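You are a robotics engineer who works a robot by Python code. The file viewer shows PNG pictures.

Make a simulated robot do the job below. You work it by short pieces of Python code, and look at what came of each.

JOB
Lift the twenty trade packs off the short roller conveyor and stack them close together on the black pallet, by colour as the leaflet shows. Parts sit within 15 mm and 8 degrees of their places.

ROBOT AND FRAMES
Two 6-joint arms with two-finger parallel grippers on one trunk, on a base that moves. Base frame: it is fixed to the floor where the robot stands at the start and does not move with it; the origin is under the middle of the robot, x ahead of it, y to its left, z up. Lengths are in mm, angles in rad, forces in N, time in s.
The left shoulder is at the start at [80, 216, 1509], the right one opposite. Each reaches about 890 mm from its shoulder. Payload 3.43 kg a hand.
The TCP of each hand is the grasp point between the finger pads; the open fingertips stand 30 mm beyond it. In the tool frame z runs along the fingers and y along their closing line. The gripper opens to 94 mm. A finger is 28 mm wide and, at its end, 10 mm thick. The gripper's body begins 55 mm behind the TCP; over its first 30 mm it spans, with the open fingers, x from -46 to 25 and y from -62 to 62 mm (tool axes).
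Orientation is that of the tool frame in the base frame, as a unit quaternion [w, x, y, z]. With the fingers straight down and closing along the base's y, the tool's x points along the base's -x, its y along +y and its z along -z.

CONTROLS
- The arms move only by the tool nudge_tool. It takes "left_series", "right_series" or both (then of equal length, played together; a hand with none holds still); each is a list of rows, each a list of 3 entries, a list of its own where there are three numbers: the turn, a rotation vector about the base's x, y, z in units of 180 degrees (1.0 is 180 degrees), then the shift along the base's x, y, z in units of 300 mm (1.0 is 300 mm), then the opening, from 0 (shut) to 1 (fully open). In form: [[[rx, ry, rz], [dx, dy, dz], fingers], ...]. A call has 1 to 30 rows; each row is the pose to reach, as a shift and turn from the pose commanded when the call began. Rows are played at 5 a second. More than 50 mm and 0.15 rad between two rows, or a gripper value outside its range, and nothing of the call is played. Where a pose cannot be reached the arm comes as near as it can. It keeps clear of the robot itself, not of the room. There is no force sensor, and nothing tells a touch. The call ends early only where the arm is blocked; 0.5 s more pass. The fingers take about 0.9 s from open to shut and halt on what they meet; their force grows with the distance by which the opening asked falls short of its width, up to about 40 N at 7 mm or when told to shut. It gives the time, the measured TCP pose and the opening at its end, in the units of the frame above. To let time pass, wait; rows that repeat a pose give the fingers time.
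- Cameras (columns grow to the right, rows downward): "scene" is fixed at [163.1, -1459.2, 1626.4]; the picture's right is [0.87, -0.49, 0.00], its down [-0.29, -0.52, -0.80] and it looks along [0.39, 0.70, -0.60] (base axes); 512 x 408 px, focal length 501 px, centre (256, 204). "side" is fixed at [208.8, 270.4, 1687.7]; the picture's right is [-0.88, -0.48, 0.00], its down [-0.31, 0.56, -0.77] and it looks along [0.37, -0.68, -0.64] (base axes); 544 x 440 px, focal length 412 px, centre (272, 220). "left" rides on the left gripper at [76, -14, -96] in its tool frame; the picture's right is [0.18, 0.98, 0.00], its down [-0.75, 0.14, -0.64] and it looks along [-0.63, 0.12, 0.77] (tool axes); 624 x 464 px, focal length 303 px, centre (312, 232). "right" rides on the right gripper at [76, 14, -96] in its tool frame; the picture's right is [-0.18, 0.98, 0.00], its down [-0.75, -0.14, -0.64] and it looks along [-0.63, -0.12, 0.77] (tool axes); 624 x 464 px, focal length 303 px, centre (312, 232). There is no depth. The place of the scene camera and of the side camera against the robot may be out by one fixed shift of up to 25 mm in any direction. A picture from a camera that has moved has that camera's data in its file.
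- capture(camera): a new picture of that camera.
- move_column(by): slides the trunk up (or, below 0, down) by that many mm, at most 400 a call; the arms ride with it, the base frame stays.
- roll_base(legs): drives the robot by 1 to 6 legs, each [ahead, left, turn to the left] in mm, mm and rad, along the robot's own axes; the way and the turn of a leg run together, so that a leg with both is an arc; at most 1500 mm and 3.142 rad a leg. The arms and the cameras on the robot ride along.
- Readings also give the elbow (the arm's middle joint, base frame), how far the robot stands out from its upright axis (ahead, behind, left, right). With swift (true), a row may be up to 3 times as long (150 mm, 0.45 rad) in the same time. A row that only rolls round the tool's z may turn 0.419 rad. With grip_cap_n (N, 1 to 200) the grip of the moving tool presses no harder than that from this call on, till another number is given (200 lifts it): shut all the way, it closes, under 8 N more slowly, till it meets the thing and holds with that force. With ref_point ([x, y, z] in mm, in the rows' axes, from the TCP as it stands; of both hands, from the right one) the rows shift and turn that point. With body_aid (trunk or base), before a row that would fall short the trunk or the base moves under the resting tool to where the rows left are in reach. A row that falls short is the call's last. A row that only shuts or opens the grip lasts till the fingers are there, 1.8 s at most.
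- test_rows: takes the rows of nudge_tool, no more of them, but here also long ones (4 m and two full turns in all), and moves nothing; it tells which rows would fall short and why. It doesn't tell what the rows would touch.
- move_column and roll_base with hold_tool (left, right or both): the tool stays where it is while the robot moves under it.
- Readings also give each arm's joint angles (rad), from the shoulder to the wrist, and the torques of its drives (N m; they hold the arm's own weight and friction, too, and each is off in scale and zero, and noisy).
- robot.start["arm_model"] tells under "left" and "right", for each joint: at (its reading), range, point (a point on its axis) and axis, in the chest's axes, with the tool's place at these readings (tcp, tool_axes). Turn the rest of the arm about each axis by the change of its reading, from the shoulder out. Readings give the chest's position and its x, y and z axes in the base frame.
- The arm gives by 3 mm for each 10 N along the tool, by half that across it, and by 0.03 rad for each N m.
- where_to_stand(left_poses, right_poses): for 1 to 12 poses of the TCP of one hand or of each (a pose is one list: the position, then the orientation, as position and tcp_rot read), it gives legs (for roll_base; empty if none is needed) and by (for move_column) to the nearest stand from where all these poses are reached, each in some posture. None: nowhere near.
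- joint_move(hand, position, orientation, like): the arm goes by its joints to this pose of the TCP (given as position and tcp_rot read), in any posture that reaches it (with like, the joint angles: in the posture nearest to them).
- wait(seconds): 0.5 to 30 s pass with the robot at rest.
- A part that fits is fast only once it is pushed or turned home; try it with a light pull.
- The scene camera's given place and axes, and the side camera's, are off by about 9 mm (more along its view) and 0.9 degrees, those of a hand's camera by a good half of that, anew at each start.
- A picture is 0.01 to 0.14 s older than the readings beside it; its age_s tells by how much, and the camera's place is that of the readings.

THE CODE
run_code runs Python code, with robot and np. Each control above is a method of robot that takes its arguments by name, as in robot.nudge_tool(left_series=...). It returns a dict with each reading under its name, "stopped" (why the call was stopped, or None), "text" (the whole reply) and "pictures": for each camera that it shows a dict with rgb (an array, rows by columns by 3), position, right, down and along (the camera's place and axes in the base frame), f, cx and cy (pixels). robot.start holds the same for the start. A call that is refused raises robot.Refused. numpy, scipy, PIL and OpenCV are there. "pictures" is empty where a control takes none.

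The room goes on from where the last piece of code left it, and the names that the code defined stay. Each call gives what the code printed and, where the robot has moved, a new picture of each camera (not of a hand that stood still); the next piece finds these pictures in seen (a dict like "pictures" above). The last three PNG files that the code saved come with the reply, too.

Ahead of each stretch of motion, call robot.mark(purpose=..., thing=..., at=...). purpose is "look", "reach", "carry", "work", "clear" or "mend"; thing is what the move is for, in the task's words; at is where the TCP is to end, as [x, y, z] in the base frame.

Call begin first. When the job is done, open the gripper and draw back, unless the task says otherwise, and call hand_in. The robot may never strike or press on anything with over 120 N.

Request:
begin()

```text
The code runs in /workdir/runs/start0.
t: 0.0
left_position: [458.0, -44.8, 1022.4]
left_tcp_rot: [0.0, 0.0, 1.0, -0.001]
left_gripper_width: 93.9
left_joint angles: [-0.606, 0.307, 0.0, 1.545, 0.0, -1.852, 0.606]
left_joint torques: [-0.02, 14.18, 0.11, 6.25, 0.1, 0.04, 0.11]
left_elbow: [199.2, 132.8, 1176.5]
right_position: [365.8, -487.4, 1043.9]
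right_tcp_rot: [0.0, 0.0, 1.0, 0.0]
right_gripper_width: 93.9
right_joint angles: [0.761, 0.141, 0.0, 1.841, 0.0, -1.983, -0.761]
right_joint torques: [0.61, 10.39, -0.66, 6.58, -0.02, -0.01, -0.01]
right_elbow: [142.3, -277.2, 1155.3]
trunk travel left (down, up): [-840.0, 0.0]
robot x, y, heading: [-4.7, 1.6, -0.0]
stands out: [512.0, 332.0, 313.0, 549.0]
chest position: [0.2, -0.4, 1508.5]
chest axes: [[1.0, 0.0, -0.0002], [0.0, 1.0, 0.0001], [0.0002, -0.0001, 1.0]]
at 0 s; pictures: scene, right, left, side
```

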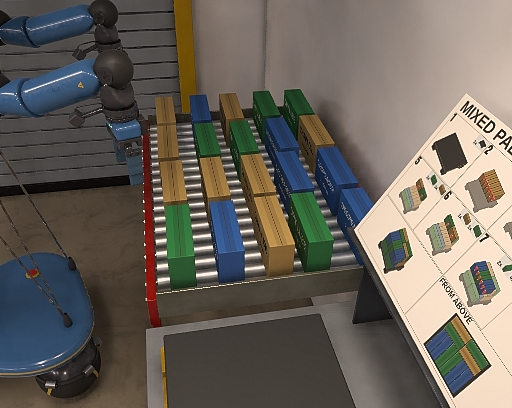

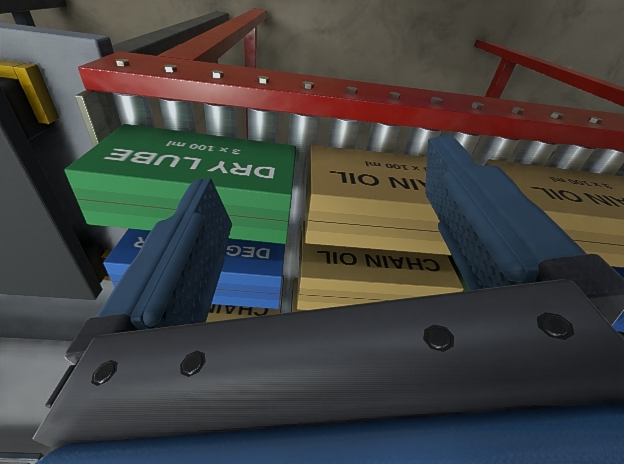

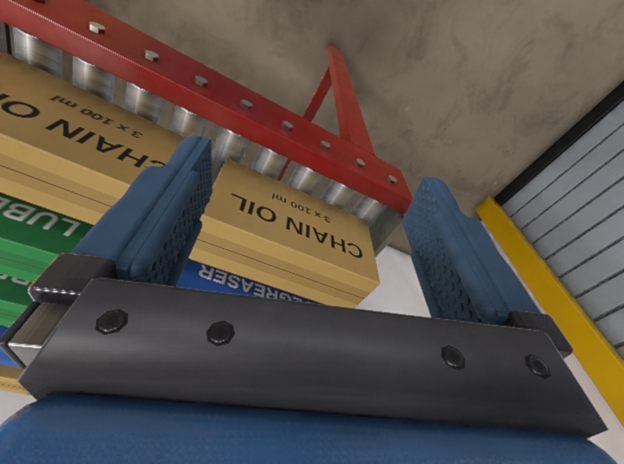

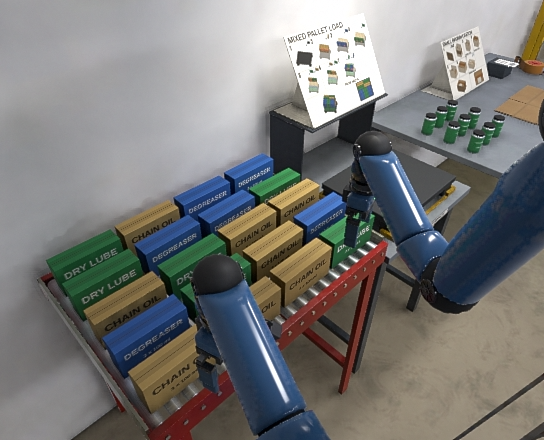

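```python
from PIL import Image
import json
print(robot.start.keys())
for k,v in robot.start.items():
    if k not in('pictures','text'): print(k,v)
P=robot.start['pictures']
for k,p in P.items():
    print(k,{a:b for a,b in p.items() if a!='rgb'})
def up(p,box,s,name):
    im=Image.fromarray(np.array(p['rgb']).astype('uint8')).crop(box)
    im=im.resize((int(im.width*s),int(im.height*s)),Image.LANCZOS); im.save(name)
up(P['scene'],(350,85,512,408),4,'a.png')
up(P['side'],(270,5,400,135),8,'b.png')
up(P['scene'],(120,70,400,408),3.5,'c.png')
```

```text
dict_keys(['stopped', 'text', 't', 'left_position', 'left_tcp_rot', 'left_gripper_width', 'left_joint angles', 'left_joint torques', 'left_elbow', 'right_position', 'right_tcp_rot', 'right_gripper_width', 'right_joint angles', 'right_joint torques', 'right_elbow', 'trunk travel left (down, up)', 'robot x, y, heading', 'stands out', 'chest position', 'chest axes', 'pictures', 'arm_model'])
stopped None
t 0.0
left_position [458.0, -44.8, 1022.4]
left_tcp_rot [0.0, 0.0, 1.0, -0.001]
left_gripper_width 93.9
left_joint angles [-0.606, 0.307, 0.0, 1.545, 0.0, -1.852, 0.606]
left_joint torques [-0.02, 14.18, 0.11, 6.25, 0.1, 0.04, 0.11]
left_elbow [199.2, 132.8, 1176.5]
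right_position [365.8, -487.4, 1043.9]
right_tcp_rot [0.0, 0.0, 1.0, 0.0]
right_gripper_width 93.9
right_joint angles [0.761, 0.141, 0.0, 1.841, 0.0, -1.983, -0.761]
right_joint torques [0.61, 10.39, -0.66, 6.58, -0.02, -0.01, -0.01]
right_elbow [142.3, -277.2, 1155.3]
trunk travel left (down, up) [-840.0, 0.0]
robot x, y, heading [-4.7, 1.6, -0.0]
stands out [512.0, 332.0, 313.0, 549.0]
chest position [0.2, -0.4, 1508.5]
chest axes [[1.0, 0.0, -0.0002], [0.0, 1.0, 0.0001], [0.0002, -0.0001, 1.0]]
arm_model {'left': {'at': [-0.60476, 0.30648, 0.0, 1.54479, 0.0, -1.85145, 0.60476], 'range': [[-1.8675, 1.8675], [-1.15192, 2.16421], [0.0, 0.0], [0.03491, 2.56563], [-2.86234, 2.86234], [-2.00713, 2.00713], [-3.00197, 3.00197]], 'point': [[79.7, 215.8, 102.1], [79.7, 215.8, 0.2], [106.7, 197.1, -103.5], [198.7, 133.5, -334.2], [287.5, 72.2, -341.6], [458.2, -45.8, -281.7], [458.2, -45.8, -351.7]], 'axis': [[-0.0002, 0.0001, 1.0], [-0.5686, -0.8226, 0.0], [0.0, 0.0, 0.0], [-0.5686, -0.8226, 0.0], [-0.7904, 0.5463, -0.2771], [-0.5686, -0.8226, -0.0001], [-0.0001, 0.0, 1.0]], 'slides': [False, False, False, False, False, False, False], 'tcp': [458.2, -45.8, -486.7], 'tool_axes': [[-1.0, 0.0, -0.0001], [0.0, 1.0, 0.0], [0.0001, 0.0, -1.0]]}, 'right': {'at': [0.76027, 0.1419, 0.0, 1.84062, 0.0, -1.98234, -0.76027], 'range': [[-1.8675, 1.8675], [-1.15192, 2.16421], [0.0, 0.0], [0.03491, 2.56563], [-2.86234, 2.86234], [-2.00713, 2.00713], [-3.00197, 3.00197]], 'point': [[79.7, -215.5, 102.1], [79.7, -215.5, 0.2], [90.9, -226.1, -107.4], [143.5, -276.1, -353.3], [221.7, -350.4, -346.5], [365.1, -486.8, -260.1], [365.1, -486.8, -330.1]], 'axis': [[0.0002, -0.0001, -1.0], [-0.6891, -0.7247, -0.0001], [0.0, 0.0, 0.0], [-0.6891, -0.7247, -0.0001], [0.6641, -0.6315, 0.4003], [-0.6891, -0.7247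, 0.0], [0.0001, -0.0002, -1.0]], 'slides': [False, False, False, False, False, False, False], 'tcp': [365.1, -486.8, -465.1], 'tool_axes': [[-1.0, 0.0001, -0.0001], [0.0001, 1.0, -0.0002], [0.0001, -0.0002, -1.0]]}}
scene {'position': array([  163.1, -1459.2,  1626.4]), 'right': array([ 0.8718, -0.4899,  0.    ]), 'down': array([-0.2921, -0.5198, -0.8028]), 'along': array([ 0.3933,  0.6999, -0.5963]), 'f': 501.0, 'cx': 256.0, 'cy': 204.0, 'age_s': 0.041}
right {'position': array([ 288.3, -471.9, 1139.8]), 'right': array([ 1.829e-01,  9.831e-01, -8.000e-04]), 'down': array([ 0.7542, -0.1397,  0.6416]), 'along': array([ 0.6306, -0.1179, -0.7671]), 'f': 302.8, 'cx': 312.0, 'cy': 232.0, 'age_s': 0.023}
left {'position': array([ 381.6,  -59.9, 1118.2]), 'right': array([-1.843e-01,  9.829e-01,  5.000e-04]), 'down': array([0.7539, 0.141 , 0.6417]), 'along': array([ 0.6305,  0.1187, -0.767 ]), 'f': 302.8, 'cx': 312.0, 'cy': 232.0, 'age_s': 0.031}
side {'position': array([ 208.8,  270.4, 1687.7]), 'right': array([-0.8791, -0.4766,  0.    ]), 'down': array([-0.3053,  0.5632, -0.7678]), 'along': array([ 0.366 , -0.675 , -0.6406]), 'f': 412.5, 'cx': 272.0, 'cy': 220.0, 'age_s': 0.097}
at 0 s; pictures: a.png, b.png, c.png
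```

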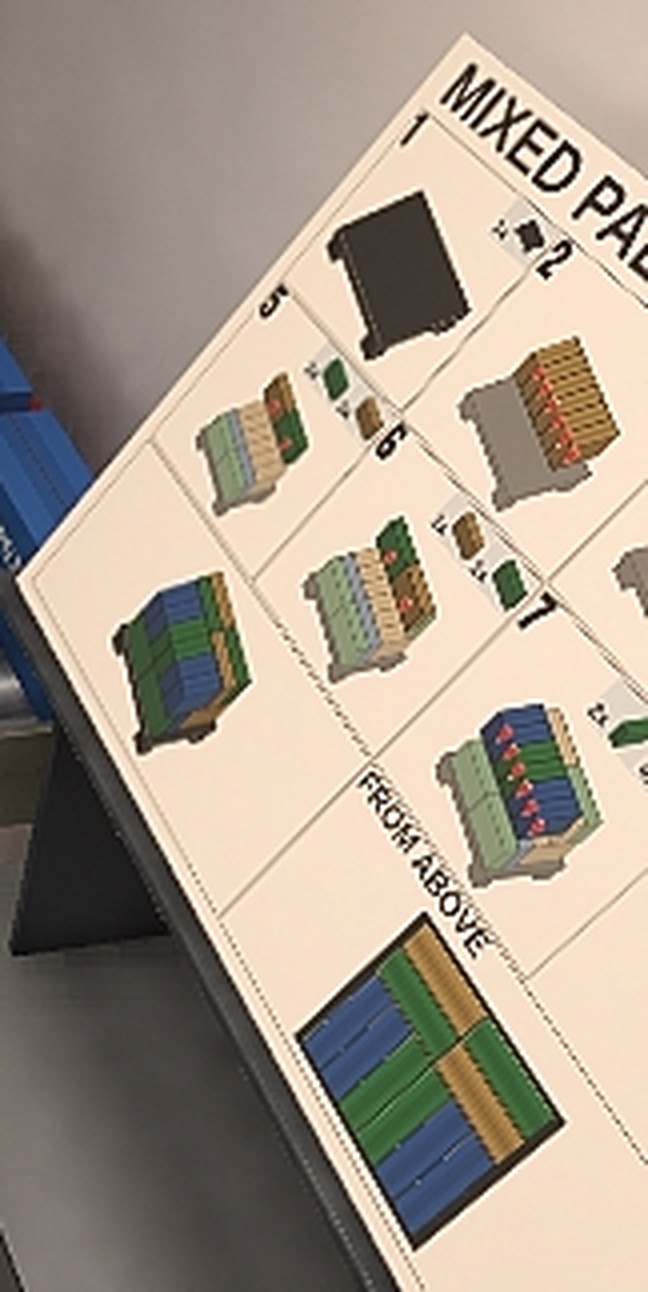

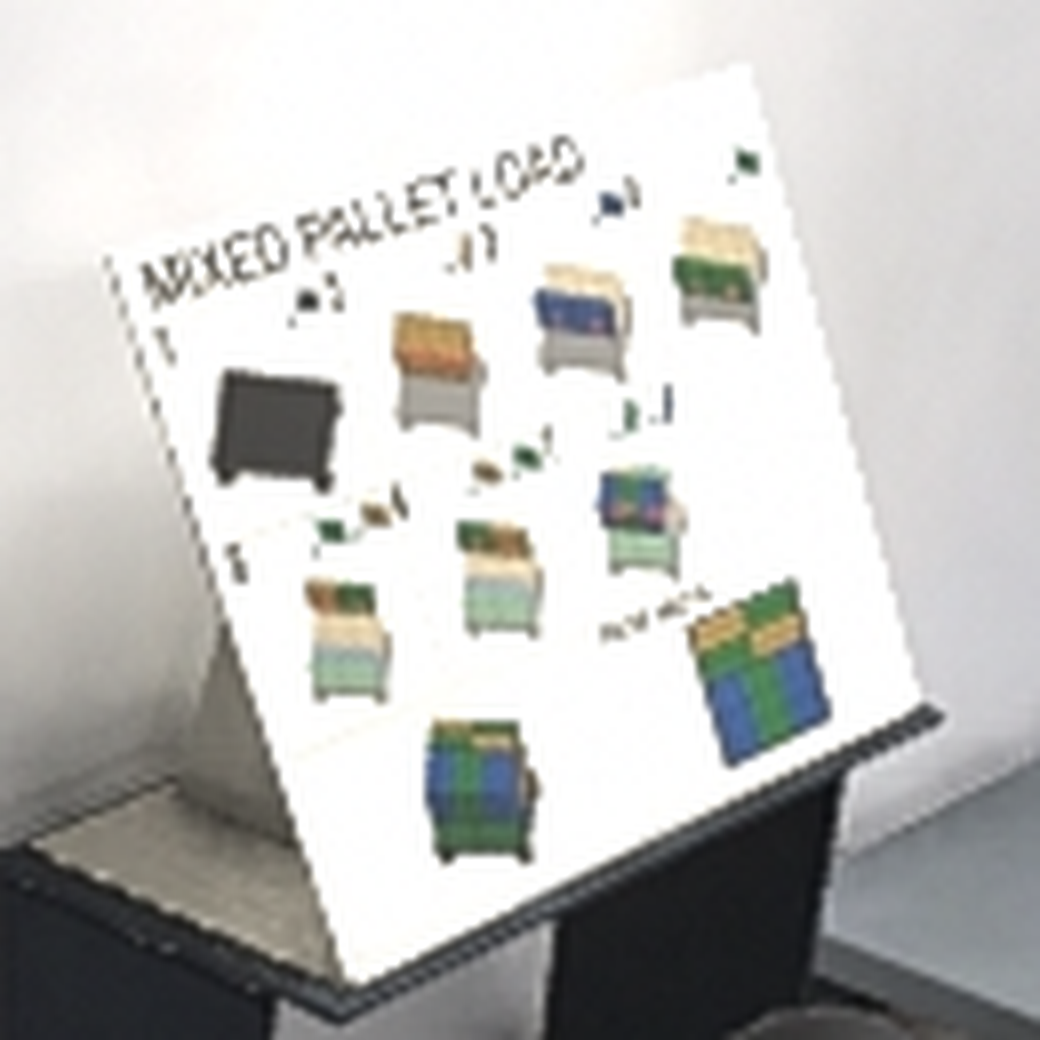

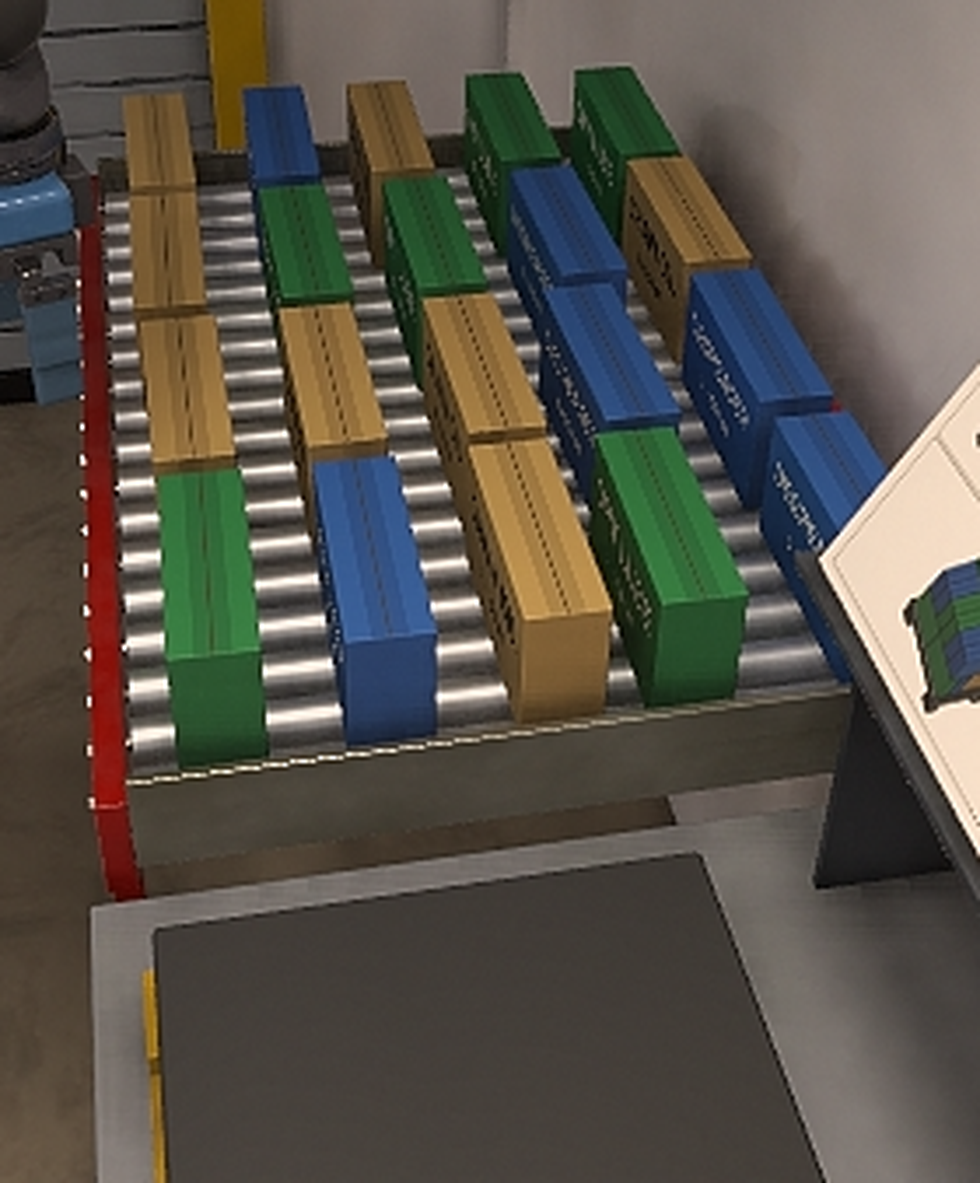

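```python
import cv2
def grid(p,box,s,name,step=10):
    im=np.array(p['rgb']).astype('uint8')[box[1]:box[3],box[0]:box[2]]
    im=cv2.resize(im,None,fx=s,fy=s,interpolation=cv2.INTER_CUBIC)
    im=np.ascontiguousarray(im)
    for x in range(box[0],box[2]):
        if x%step==0:
            X=int((x-box[0]+0.5)*s); cv2.line(im,(X,0),(X,8),(255,255,0),1); cv2.putText(im,str(x),(X-10,20),0,0.35,(255,255,0),1)
    for y in range(box[1],box[3]):
        if y%step==0:
            Y=int((y-box[1]+0.5)*s); cv2.line(im,(0,Y),(8,Y),(255,255,0),1); cv2.putText(im,str(y),(10,Y+4),0,0.35,(255,255,0),1)
    Image.fromarray(im).save(name)
grid(P['side'],(320,130,490,290),6,'a.png')
grid(P['side'],(30,140,400,440),3,'b.png',20)
grid(P['right'],(0,0,320,340),3,'c.png',20)
```

```text
at 0 s; pictures: a.png, b.png, c.png
```

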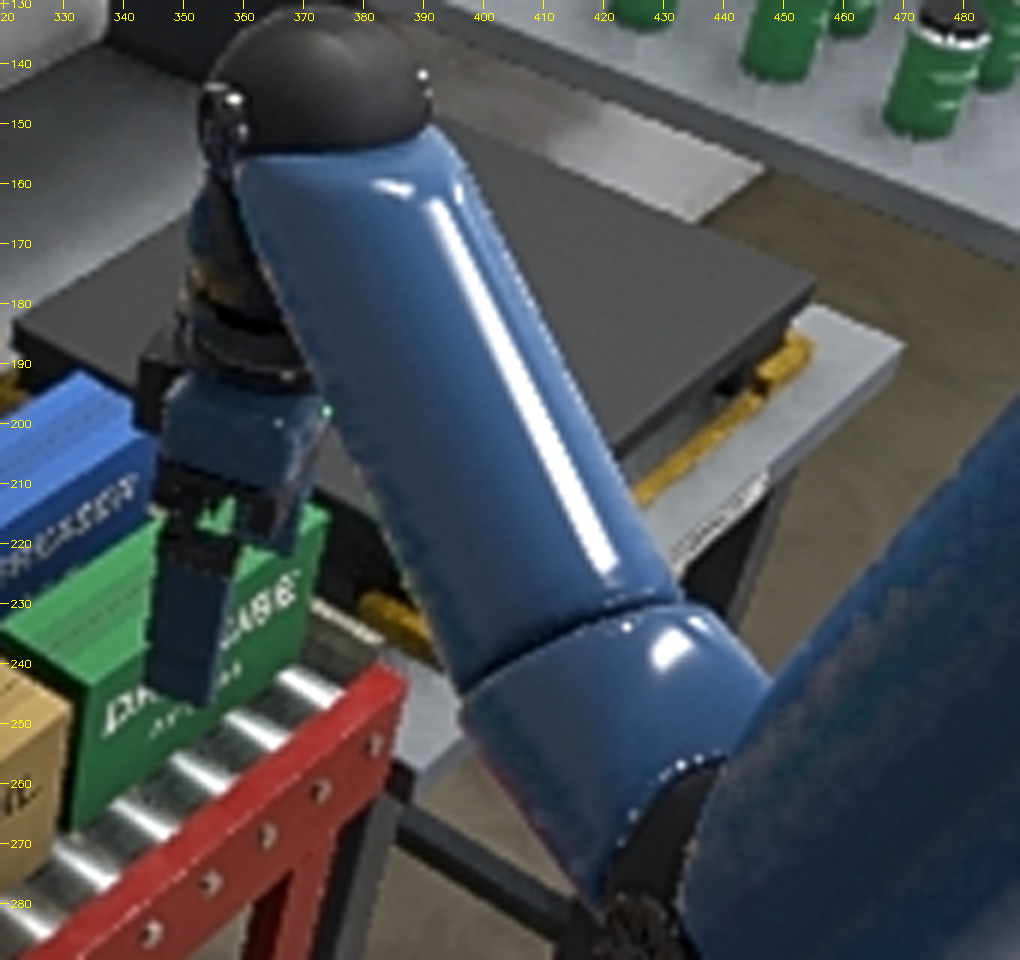

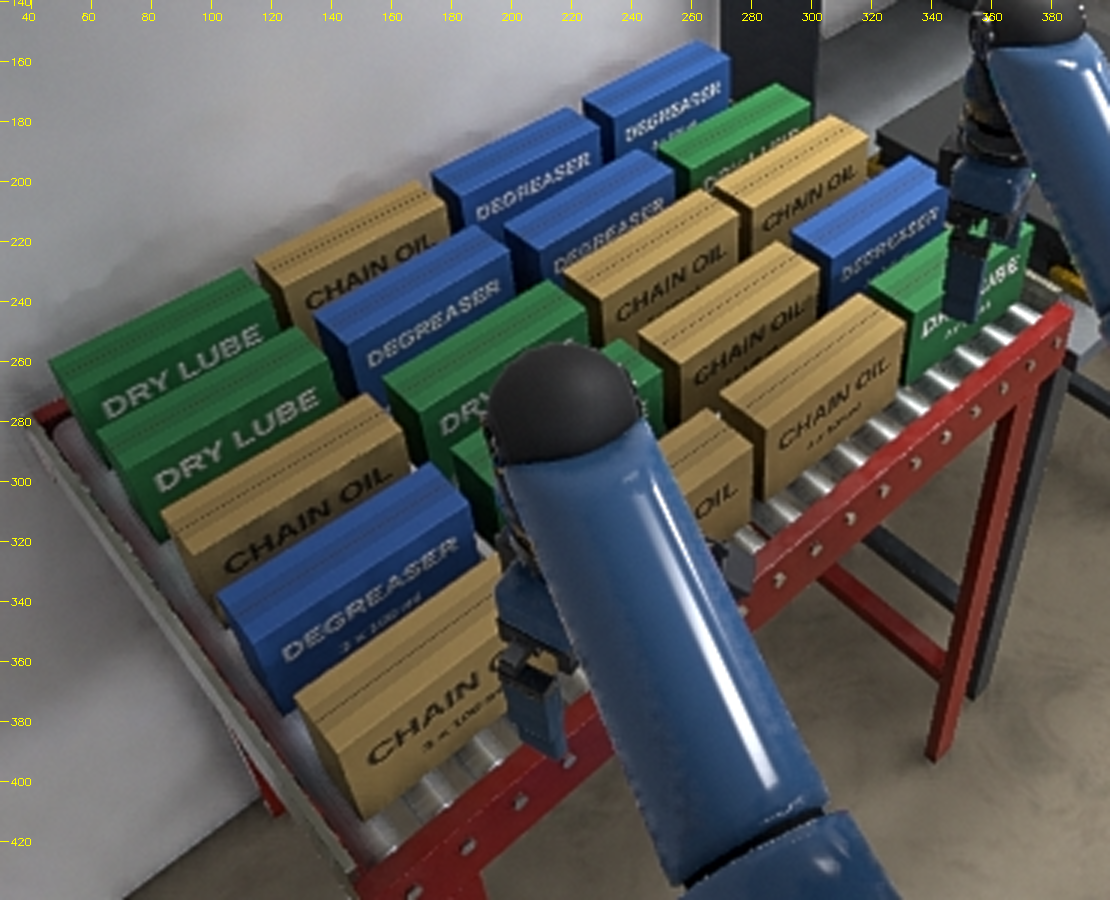

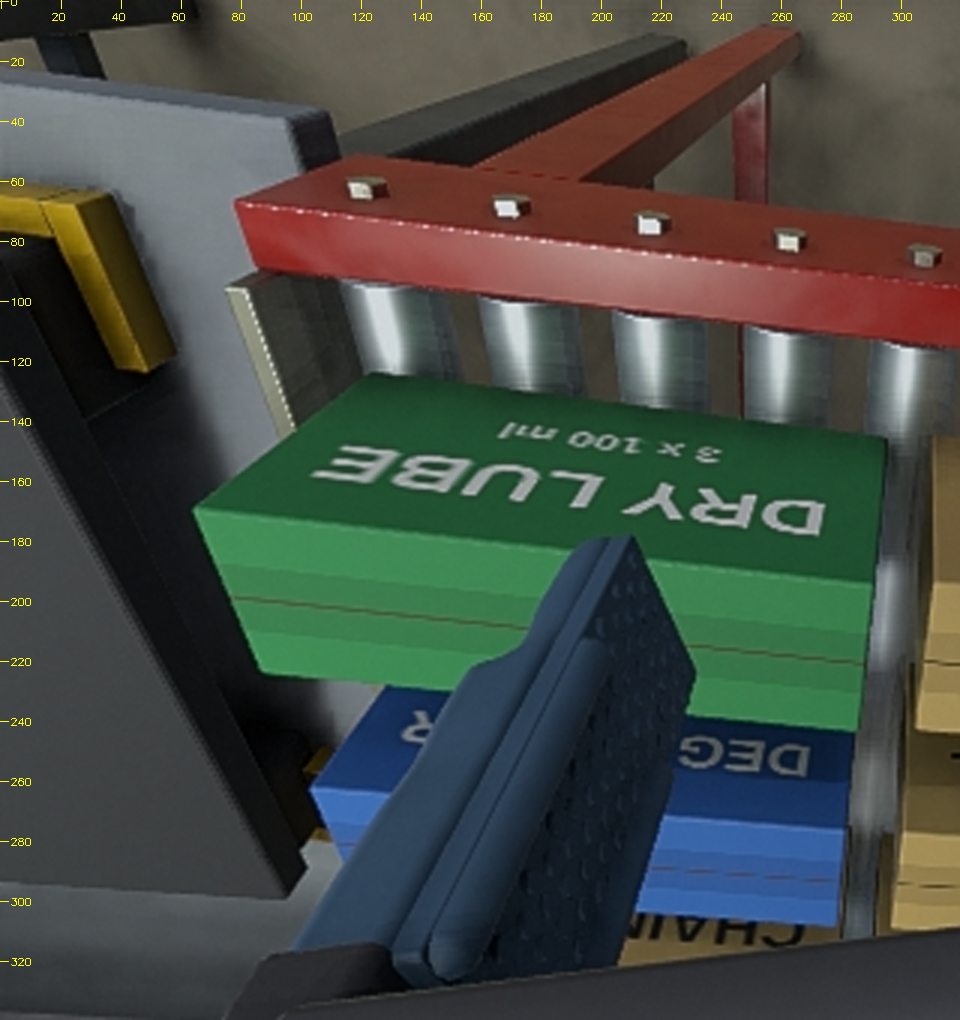

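```python
from scipy.optimize import least_squares
from scipy.spatial.transform import Rotation as Rot
def cam(p): return dict(c=np.array(p['position'],float),R=np.array([p['right'],p['down'],p['along']],float),f=p['f'],cx=p['cx'],cy=p['cy'])
def proj(C,X):
    q=(np.atleast_2d(X)-C['c'])@C['R'].T
    return np.stack([C['cx']+C['f']*q[:,0]/q[:,2],C['cy']+C['f']*q[:,1]/q[:,2]],1)
def ray(C,uv):
    d=np.array([(uv[0]-C['cx'])/C['f'],(uv[1]-C['cy'])/C['f'],1])@C['R']; return d/np.linalg.norm(d)
def onz(C,uv,z):
    d=ray(C,uv); return C['c']+d*(z-C['c'][2])/d[2]
def tri(obs):
    A=np.zeros((3,3));b=np.zeros(3)
    for C,uv in obs:
        d=ray(C,uv);M=np.eye(3)-np.outer(d,d);A+=M;b+=M@C['c']
    return np.linalg.solve(A,b)
C0={k:cam(p) for k,p in P.items()}
sc={(0,0):[(166,659),(262,650),(238,469),(157,474)],(1,0):[(343,641),(437,631),(394,456),(313,462)],(2,0):[(520,617),(613,609),(545,437),(468,445)],(3,0):[(659,603),(748,595),(672,427),(595,433)],(4,0):[None,None,(848,411),(773,417)],
(0,1):[(152,461),(234,456),(214,314),(139,319)],(1,1):[(306,447),(386,441),(350,303),(279,308)],(2,1):[(467,432),(545,427),(490,293),(423,298)],(3,1):[(606,421),(681,414),(614,282),(546,288)],(4,1):[(760,403),(833,397),(754,268),(690,273)],
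(0,2):[(135,308),(206,305),(194,193),(130,196)],(1,2):[(281,295),(352,291),(323,183),(258,188)],(2,2):[(416,285),(486,281),(447,174),(384,178)],(3,2):[(556,276),(626,270),(571,165),(510,170)],(4,2):[(687,263),(752,259),(683,156),(623,160)],
(0,3):[(130,190),(193,186),(184,93),(124,96)],(1,3):[(256,178),(319,175),(301,86),(243,89)],(2,3):[(371,172),(435,168),(404,80),(347,84)],(3,3):[(500,163),(562,159),(520,72),(465,75)],(4,3):[(617,156),(677,152),(630,67),(574,70)]}
sd={(4,0):[(729,57),(700,41),(583,97),(604,115)],(3,0):[(809,101),(779,83),(657,145),(683,165)],(2,0):[(868,135),(833,115),(711,181),(744,204)],(1,0):[None,(911,156),(791,229),(826,255)],(0,0):[(1034,224),None,(868,283),(906,312)],
(4,1):[(599,126),(570,107),(431,175),(455,196)],(3,1):[(673,169),(641,149),(504,223),(534,248)],(2,1):[(738,213),(703,190),(563,270),(594,295)],(1,1):[(817,267),(778,241),(638,330),(673,360)],(0,1):[(905,322),(863,293),(720,390),(760,424)],
(4,2):[(446,202),(420,180),(254,259),(277,286)],(3,2):[(506,249),(475,224),(314,313),(341,342)],(2,2):[(586,307),(549,281),(383,378),(416,411)],
(4,3):[(269,293),(243,268),(49,361),(67,392)],(3,3):[(326,355),(295,326),(97,430),(117,464)],(2,3):[(400,427),(367,394),(162,513),(188,553)],(1,3):[(468,500),(429,463),(216,598),(247,645)],(0,3):[None,None,(294,698),(334,750)]}
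for k in sorted(sd):
    out=[]
    for i in range(4):
        if sc[k][i] and sd[k][i]:
            a=(120+sc[k][i][0]/3.5,70+sc[k][i][1]/3.5);b=(30+sd[k][i][0]/3,140+sd[k][i][1]/3)
            out.append(tri([(C0['scene'],a),(C0['side'],b)]).round())
    print(k,*out)
grid(P['right'],(280,100,624,340),3,'a.png',20)
grid(P['left'],(0,40,400,400),2.7,'b.png',20)
grid(P['scene'],(135,280,400,408),4,'c.png',20)
```

```text
(0, 0) [ 385. -702.  920.] [ 496. -546.  918.] [ 448. -525.  919.]
(0, 1) [ 447. -512.  920.] [ 497. -532.  918.] [ 554. -359.  922.] [ 503. -339.  924.]
(0, 3) [676.  21. 922.] [624.  37. 925.]
(1, 0) [ 537. -755.  916.] [ 595. -584.  917.] [ 546. -563.  918.]
(1, 1) [ 548. -544.  917.] [ 599. -563.  916.] [ 654. -391.  919.] [ 604. -371.  920.]
(1, 3) [ 671. -166.  921.] [ 723. -183.  918.] [782. -12. 918.] [732.   7. 920.]
(2, 0) [ 590. -767.  916.] [ 643. -787.  914.] [ 700. -613.  917.] [ 650. -594.  917.]
(2, 1) [ 653. -582.  916.] [ 705. -601.  914.] [ 759. -427.  917.] [ 710. -409.  919.]
(2, 2) [ 711. -393.  920.] [ 764. -410.  916.] [ 819. -239.  918.] [ 768. -221.  920.]
(2, 3) [ 766. -201.  919.] [ 819. -218.  916.] [876. -47. 918.] [825. -29. 920.]
(3, 0) [ 674. -796.  915.] [ 724. -817.  914.] [ 784. -644.  915.] [ 737. -623.  916.]
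(3, 1) [ 748. -616.  915.] [ 799. -633.  913.] [ 852. -460.  916.] [ 802. -441.  916.]
(3, 2) [ 822. -426.  916.] [ 875. -445.  914.] [ 928. -272.  916.] [ 877. -254.  917.]
(3, 3) [ 878. -236.  916.] [ 931. -252.  914.] [987. -81. 917.] [938. -62. 919.]
(4, 0) [ 908. -687.  912.] [ 862. -664.  913.]
(4, 1) [ 860. -647.  912.] [ 911. -666.  911.] [ 968. -490.  912.] [ 920. -471.  913.]
(4, 2) [ 924. -460.  914.] [ 974. -479.  912.] [1029. -302.  915.] [ 979. -282.  916.]
(4, 3) [ 979. -272.  915.] [1031. -289.  913.] [1091. -118.  914.] [1040.  -98.  916.]
at 0 s; pictures: a.png, b.png, c.png
```

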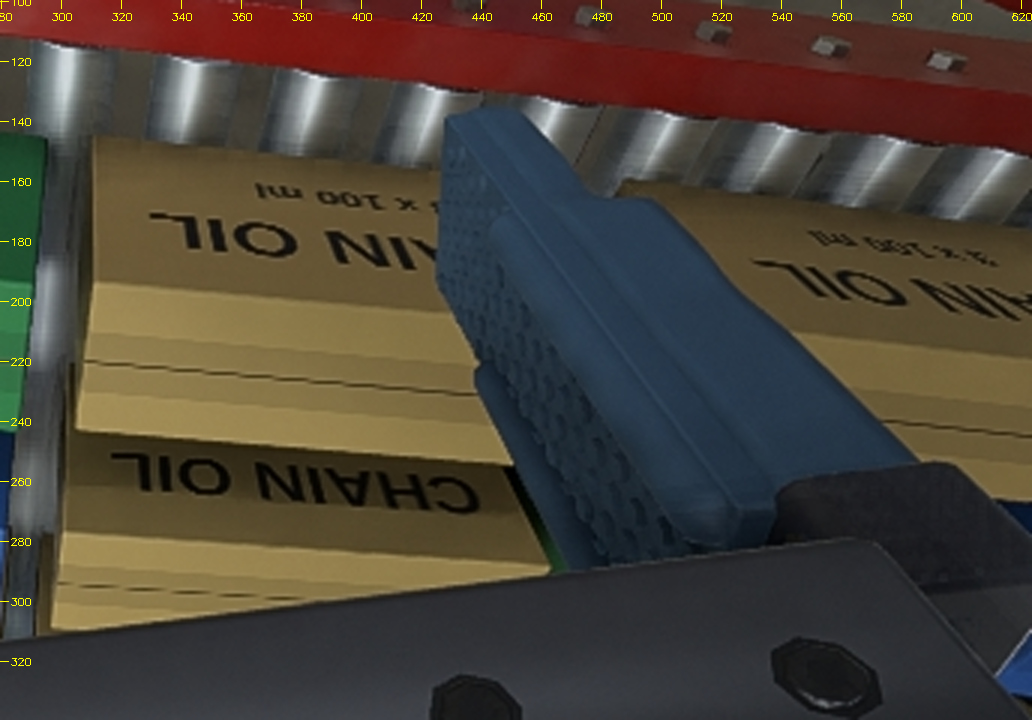

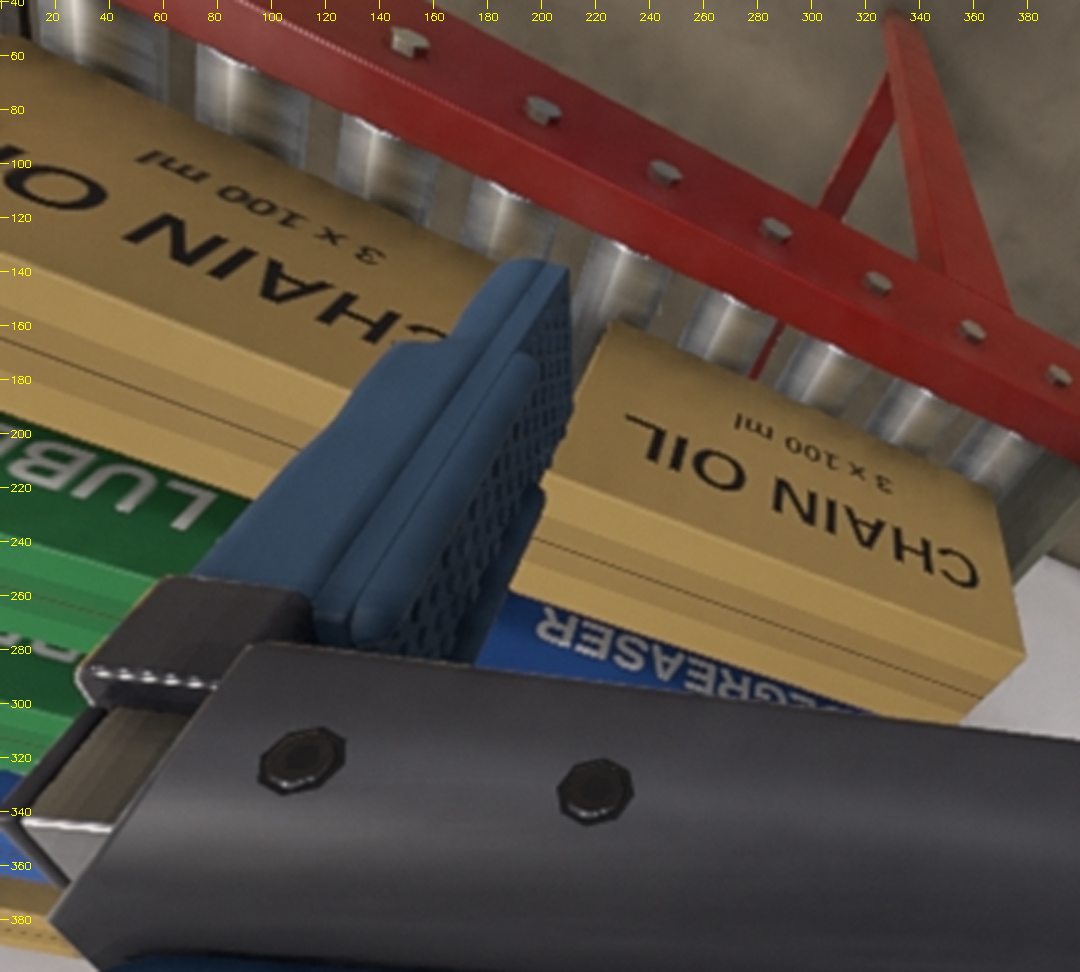

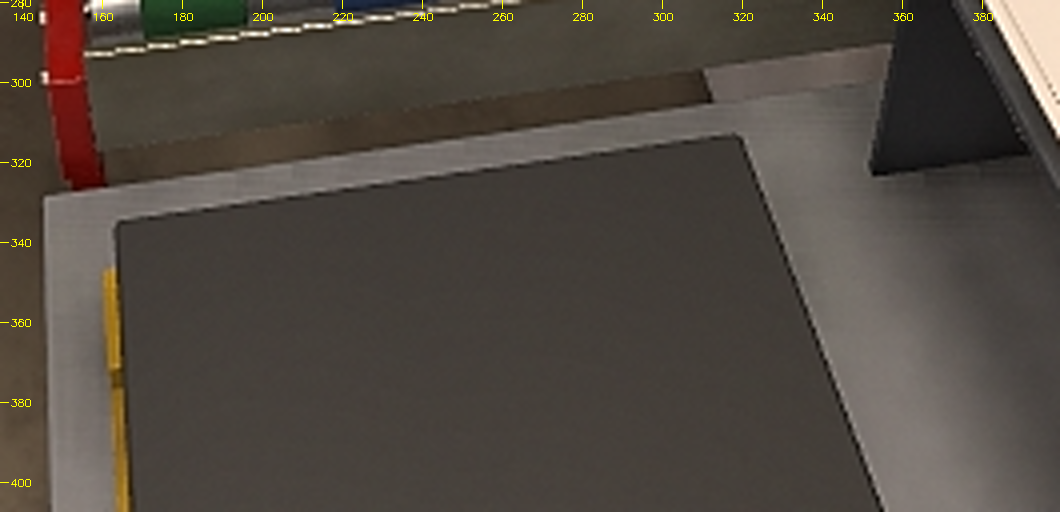

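```python
keys=sorted(sc)
SG=[(-1,-1),(1,-1),(1,1),(-1,1)]  # (across, along)
def corners(x,y,a,L,W,z):
    e=np.array([np.cos(a),np.sin(a)]);n=np.array([-np.sin(a),np.cos(a)])
    return np.array([[*(np.array([x,y])+e*s*W/2+n*t*L/2),z] for s,t in SG])
obs=[]
for k in keys:
    for i in range(4):
        if sc[k][i]: obs.append(('scene',k,i,0,(120+sc[k][i][0]/3.5,70+sc[k][i][1]/3.5)))
        if k in sd and sd[k][i]: obs.append(('side',k,i,0,(30+sd[k][i][0]/3,140+sd[k][i][1]/3)))
for k,i,b,uv in [((0,0),0,0,(194,509)),((0,0),1,0,(261,673)),((0,0),2,0,(858,731)),((0,0),3,0,(873,584)),((0,0),0,1,(366,374)),((0,0),3,1,(887,438)),((1,0),0,0,(311,788)),((1,0),3,0,(848,826)),((1,0),2,0,(838,926))]:
    obs.append(('right',k,i,b,(uv[0]/3,uv[1]/3)))
for k,i,b,uv in [((0,1),0,0,(93,282)),((0,1),1,0,(75,430)),((0,1),0,1,(93,137)),((1,1),0,0,(62,531)),((1,1),1,0,(52,629)),((0,2),0,1,(624,180))]:
    obs.append(('right',k,i,b,(280+uv[0]/3,100+uv[1]/3)))
for k,i,b,uv in [((0,3),0,1,(610,322)),((0,3),3,1,(992,489)),((0,3),3,0,(1026,656)),((0,3),1,0,(508,589))]:
    obs.append(('left',k,i,b,(uv[0]/2.7,40+uv[1]/2.7)))
obs+= [('side',(0,3),3,1,(30+362/3,140+819/3)),('side',(0,0),3,1,(30+903/3,140+386/3)),('side',(0,1),3,1,(30+762/3,140+500/3)),('side',(1,3),3,1,(30+281/3,140+714/3))]
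cams=['scene','side','right','left']
def adj(C,d):
    D=dict(C);D['c']=C['c']+d[:3];D['R']=C['R']@Rot.from_rotvec(d[3:]).as_matrix().T;return D
x0=[183,54,110,917]+[0]*24
for k in keys:
    pts=[onz(C0['scene'],(120+q[0]/3.5,70+q[1]/3.5),917) for q in sc[k] if q]
    m=np.mean(pts,0); x0+=[m[0],m[1],-0.32]
x0+=[420,-1000,-0.32,400,330,830]
pobs=[('scene',3,(135+116/4,280+223/4)),('scene',2,(135+739/4,280+134/4)),('side',2,(320+12/6,130+324/6)),('side',0,(320+815/6,130+277/6)),('right',2,(287/3,897/3))]
pl=[('scene',(0,3),(135+131/4,280+510/4)),('scene',(1,2),(135+884/4,280+510/4)),('side',(0,1),(320+445/6,130+122/6)),('side',(1,2),(320+187/6,130+228/6)),('side',(0,3),(320+615/6,130+441/6)),('right',(2,3),(0,292/3))]
def linedist(C,A,B,uv):
    a,b=proj(C,[A,B]);t=(b-a)/np.linalg.norm(b-a);return t[0]*(uv[1]-a[1])-t[1]*(uv[0]-a[0])
def res(x):
    L,W,H,z=x[:4];Cs={c:adj(C0[c],x[4+6*i:10+6*i]) for i,c in enumerate(cams)}
    r=[]
    for c,k,i,b,uv in obs:
        j=28+3*keys.index(k)
        r+=list((proj(Cs[c],corners(*x[j:j+3],L,W,z-H*b)[i])[0]-uv)/0.5)
    pc=corners(*x[-6:])
    for c,i,uv in pobs: r+=list((proj(Cs[c],pc[i])[0]-uv)/0.5)
    for c,(i,j),uv in pl: r.append(linedist(Cs[c],pc[i],pc[j],uv)/0.5)
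    for i,c in enumerate(cams):
        s=(14,0.012) if i<2 else (3,0.006)
        r+=list(x[4+6*i:7+6*i]/s[0])+list(x[7+6*i:10+6*i]/s[1])
    return np.array(r)
s=least_squares(res,np.array(x0,float),loss='soft_l1',x_scale='jac')
x=s.x;print(x[:4],np.std(s.fun));print(x[4:28].reshape(4,6).round(4))
cov=np.linalg.inv(s.jac.T@s.jac);print(np.sqrt(np.diag(cov))[[0,1,2,3,28,29,-6,-5,-4,-3,-2,-1]])
for j,k in enumerate(keys):print(k,x[28+3*j:30+3*j].round(1),np.degrees(x[30+3*j]).round(1))
print(x[-6:],np.degrees(x[-4]));print(corners(*x[-6:]))
print(s.fun[-40:-24].round(1))
C1={c:adj(C0[c],x[4+6*i:10+6*i]) for i,c in enumerate(cams)}
X1=x.copy()
```

```text
[180.38000498  54.02029102  98.46894225 922.20891861] 1.2676937386656844
[[-6.75290e+00  3.27585e+01 -4.26440e+00 -1.00000e-02 -1.72000e-02
   1.65000e-02]
 [-2.55461e+01  1.24001e+01  6.86940e+00  4.30000e-03  3.20000e-03
   2.30000e-03]
 [ 4.44510e+00 -1.82570e+00 -4.77700e-01  5.60000e-03  1.00000e-02
  -4.80000e-03]
 [-1.96460e+00  5.51400e-01  3.78800e-01  5.20000e-03 -1.17000e-02
  -2.50000e-03]]
[2.03836199e+00 6.68744840e-01 1.39327867e+00 3.43680688e+00
 4.68746740e+00 4.67183533e+00 5.98377446e+00 9.13691373e+00
 7.70562982e-03 6.67827991e+00 3.92099899e+00 4.44733006e+00]
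(0, 0) [ 421.6 -610.1] -18.3
(0, 1) [ 479.6 -421.6] -17.5
(0, 2) [ 535.9 -229.8] -18.7
(0, 3) [597.6 -42.2] -17.3
(1, 0) [ 520.1 -642.6] -18.1
(1, 1) [ 578.9 -451.6] -17.5
(1, 2) [ 641.3 -263.1] -17.2
(1, 3) [701.6 -73.1] -18.7
(2, 0) [ 623.7 -671.4] -18.2
(2, 1) [ 683.3 -487. ] -17.5
(2, 2) [ 740.6 -298.2] -17.7
(2, 3) [ 795.  -106.6] -18.3
(3, 0) [ 706.5 -699.4] -19.0
(3, 1) [ 775.9 -517.4] -17.0
(3, 2) [ 849.4 -330. ] -17.1
(3, 3) [ 905.1 -139.3] -18.2
(4, 0) [ 829.6 -738.9] -18.5
(4, 1) [ 887.9 -547.3] -18.0
(4, 2) [ 948.7 -359.7] -16.8
(4, 3) [1005.4 -173.8] -19.0
[ 4.04747308e+02 -1.02711521e+03 -3.09507595e-01  3.99182266e+02
  3.18131662e+02  8.25581135e+02] -17.73347892331799
[[  192.44630536 -1168.77269664   825.58113534]
 [  495.46151721 -1265.67231319   825.58113534]
 [  617.04831013  -885.45772485   825.58113534]
 [  314.03309828  -788.5581083    825.58113534]]
[ 0.3 -1.7  0.5  0.7 -2.5  0.2  0.3  1.9  9.2 -0.9 -0.2  1.7 -0.4 -3.8
  0.6  2.6]
at 0 s; pictures: none, as the robot has not moved
```

```python
ims=[np.array(robot.capture(camera='scene')['pictures']['scene']['rgb']).astype(float) for _ in range(6)]
print([np.abs(ims[0]-i).mean() for i in ims])
scn=np.mean(ims,0).astype('uint8')
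ims=[np.array(robot.capture(camera='side')['pictures']['side']['rgb']).astype(float) for _ in range(6)]
sid=np.mean(ims,0).astype('uint8')
grid({'rgb':scn},(415,305,500,405),10,'a.png')
# leaflet plane
TL=tri([(C1['scene'],(350+465/4,85+32/4)),(C1['side'],(270+100/8,5+250/8))])
BL=tri([(C1['scene'],(350+17/4,85+575/4)),(C1['side'],(270+345/8,5+985/8))])
print(TL,BL,np.linalg.norm(TL-BL))
a=-0.315
ex=np.array([np.sin(a),-np.cos(a),0]);ey=(BL-TL);print(ey@ex);ey-=ex*(ey@ex);ey/=np.linalg.norm(ey)
def rect(img,C,O,ex,ey,w,h,s):
    u,v=np.meshgrid(np.arange(int(w*s))/s,np.arange(int(h*s))/s)
    X=O+u.reshape(-1,1)*ex+v.reshape(-1,1)*ey
    q=(proj(C,X)-0.5).astype('float32')
    return cv2.remap(np.array(img).astype('uint8'),q[:,0].reshape(u.shape),q[:,1].reshape(u.shape),cv2.INTER_CUBIC)
Image.fromarray(rect(scn,C1['scene'],TL,ex,ey,420,380,3)).save('b.png')
Image.fromarray(rect(sid,C1['side'],TL,ex,ey,460,380,2.5)).save('c.png')
```

```text
[np.float64(0.0), np.float64(0.7963308695874183), np.float64(0.7947096481821896), np.float64(0.7966005412581699), np.float64(0.7961170470792484), np.float64(0.7942835988562091)]
[ 808.65743641 -935.15481094 1297.48139775] [ 665.08277249 -889.50257518 1037.19959201] 300.73980306582615
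1.0758152918661301
at 0 s; pictures: a.png, b.png, c.png
```

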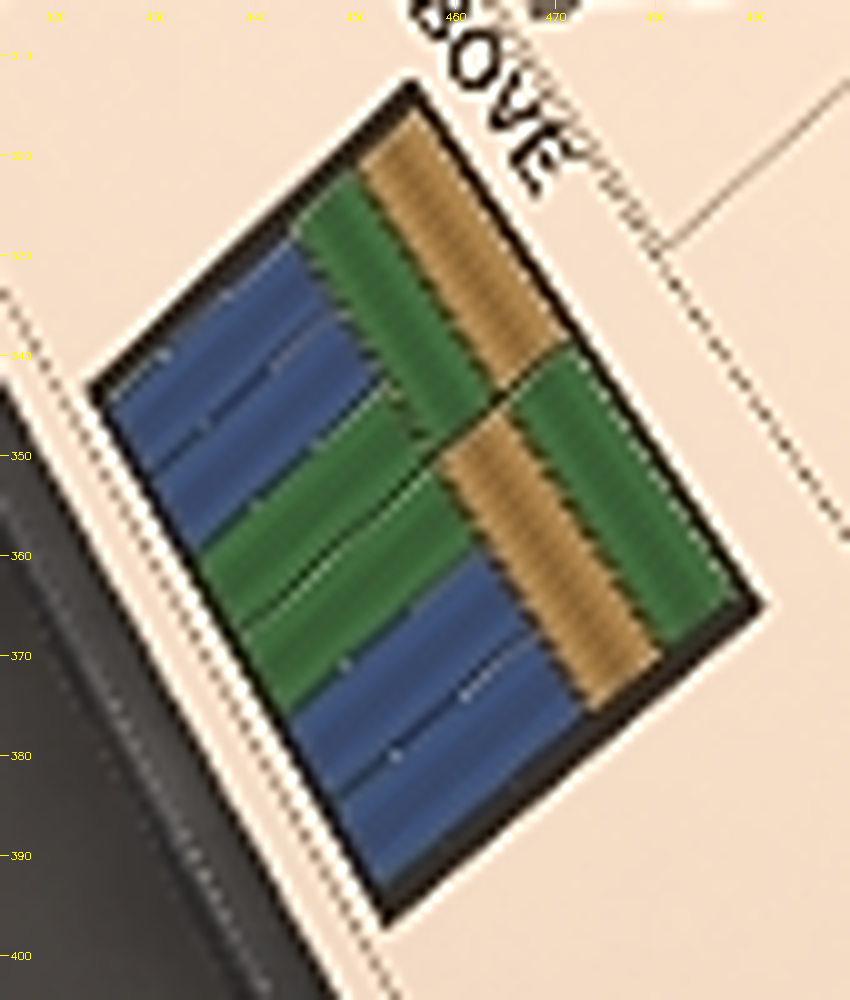

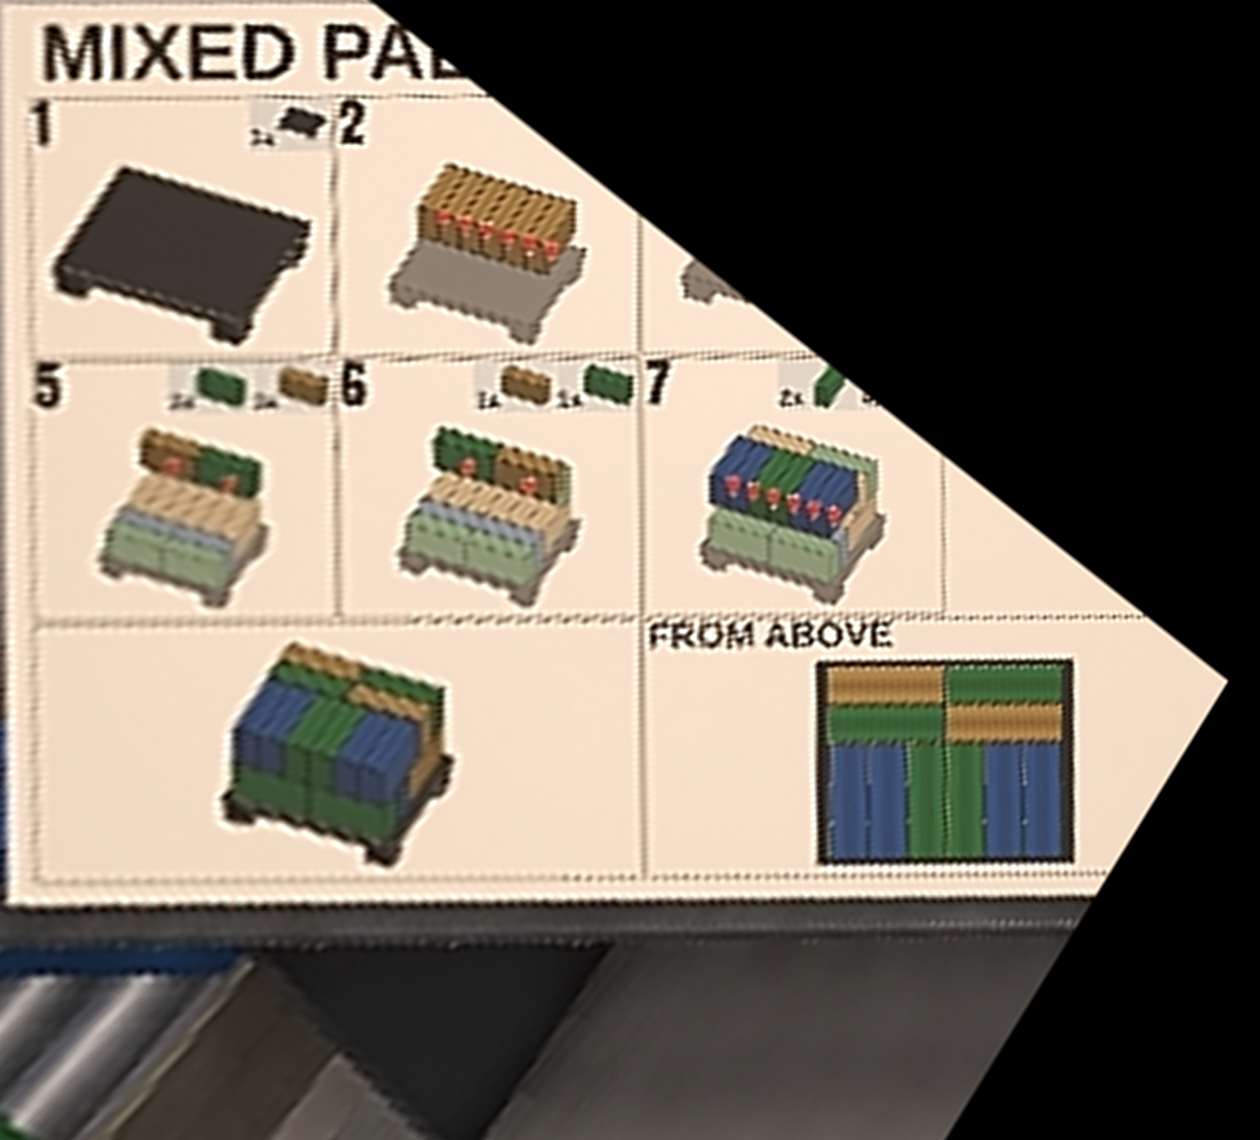

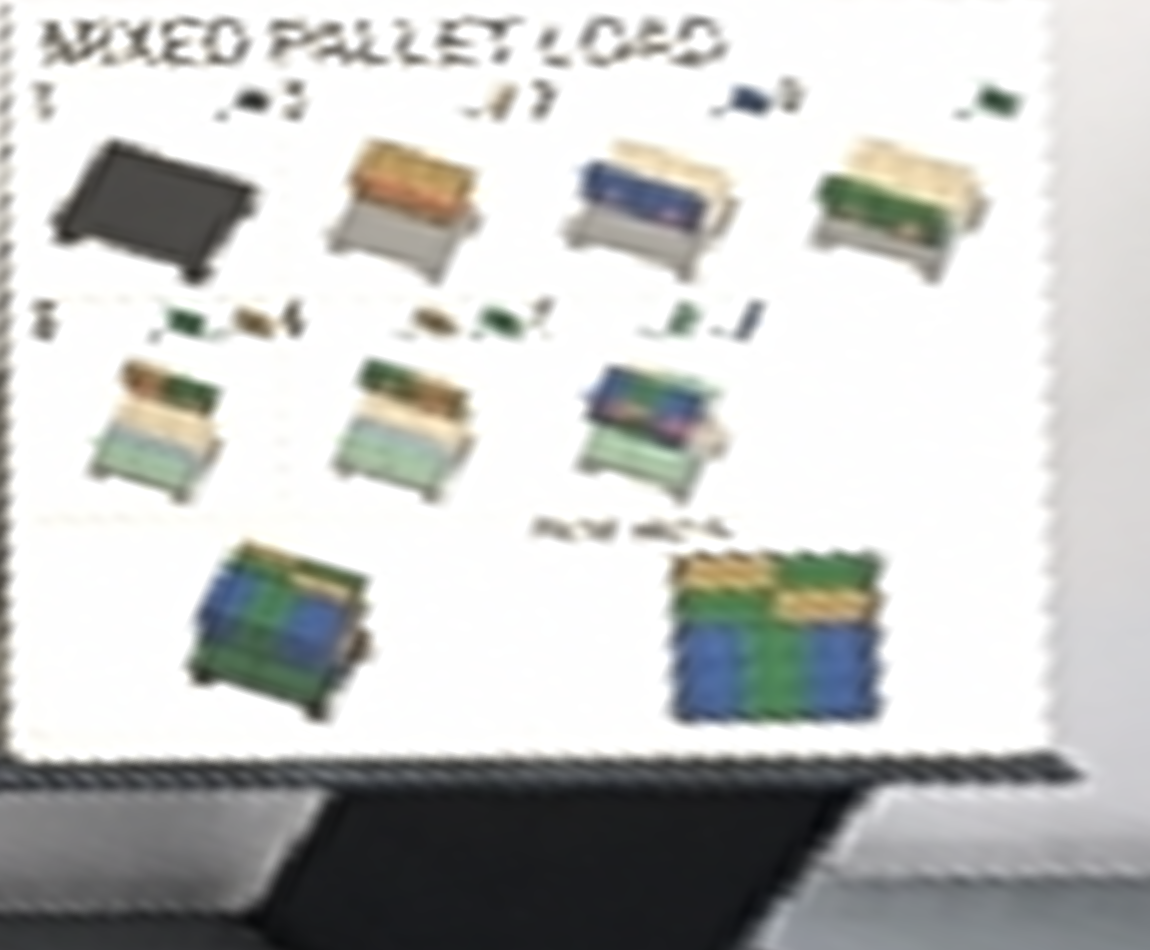

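```python
grid({'rgb':scn},(0,130,180,408),4,'a.png',20)
grid(P['right'],(40,110,624,400),2,'b.png',20)
# rectify top view accurately
src=np.float32([[415+412/10,305+76/10],[415+767/10,305+605/10],[415+386/10,305+929/10],[415+85/10,305+388/10]])-0.5
dst=np.float32([[50,50],[850,50],[850,690],[50,690]])
Hm=cv2.getPerspectiveTransform(src,dst)
im=cv2.warpPerspective(scn,Hm,(900,740),flags=cv2.INTER_CUBIC)
def box(u,v,a,b): cv2.rectangle(im,(int(450+2*(u-a)),int(370-2*(v-b))),(int(450+2*(u+a)),int(370-2*(v+b))),(255,255,255),1)
for u in(-150,-90,-30,30,90,150): box(u,-60,27,90)
for u in(-93,93):
    for v in(63,123): box(u,v,90,27)
Image.fromarray(im).save('c.png')
```

```text
at 0 s; pictures: a.png, b.png, c.png
```

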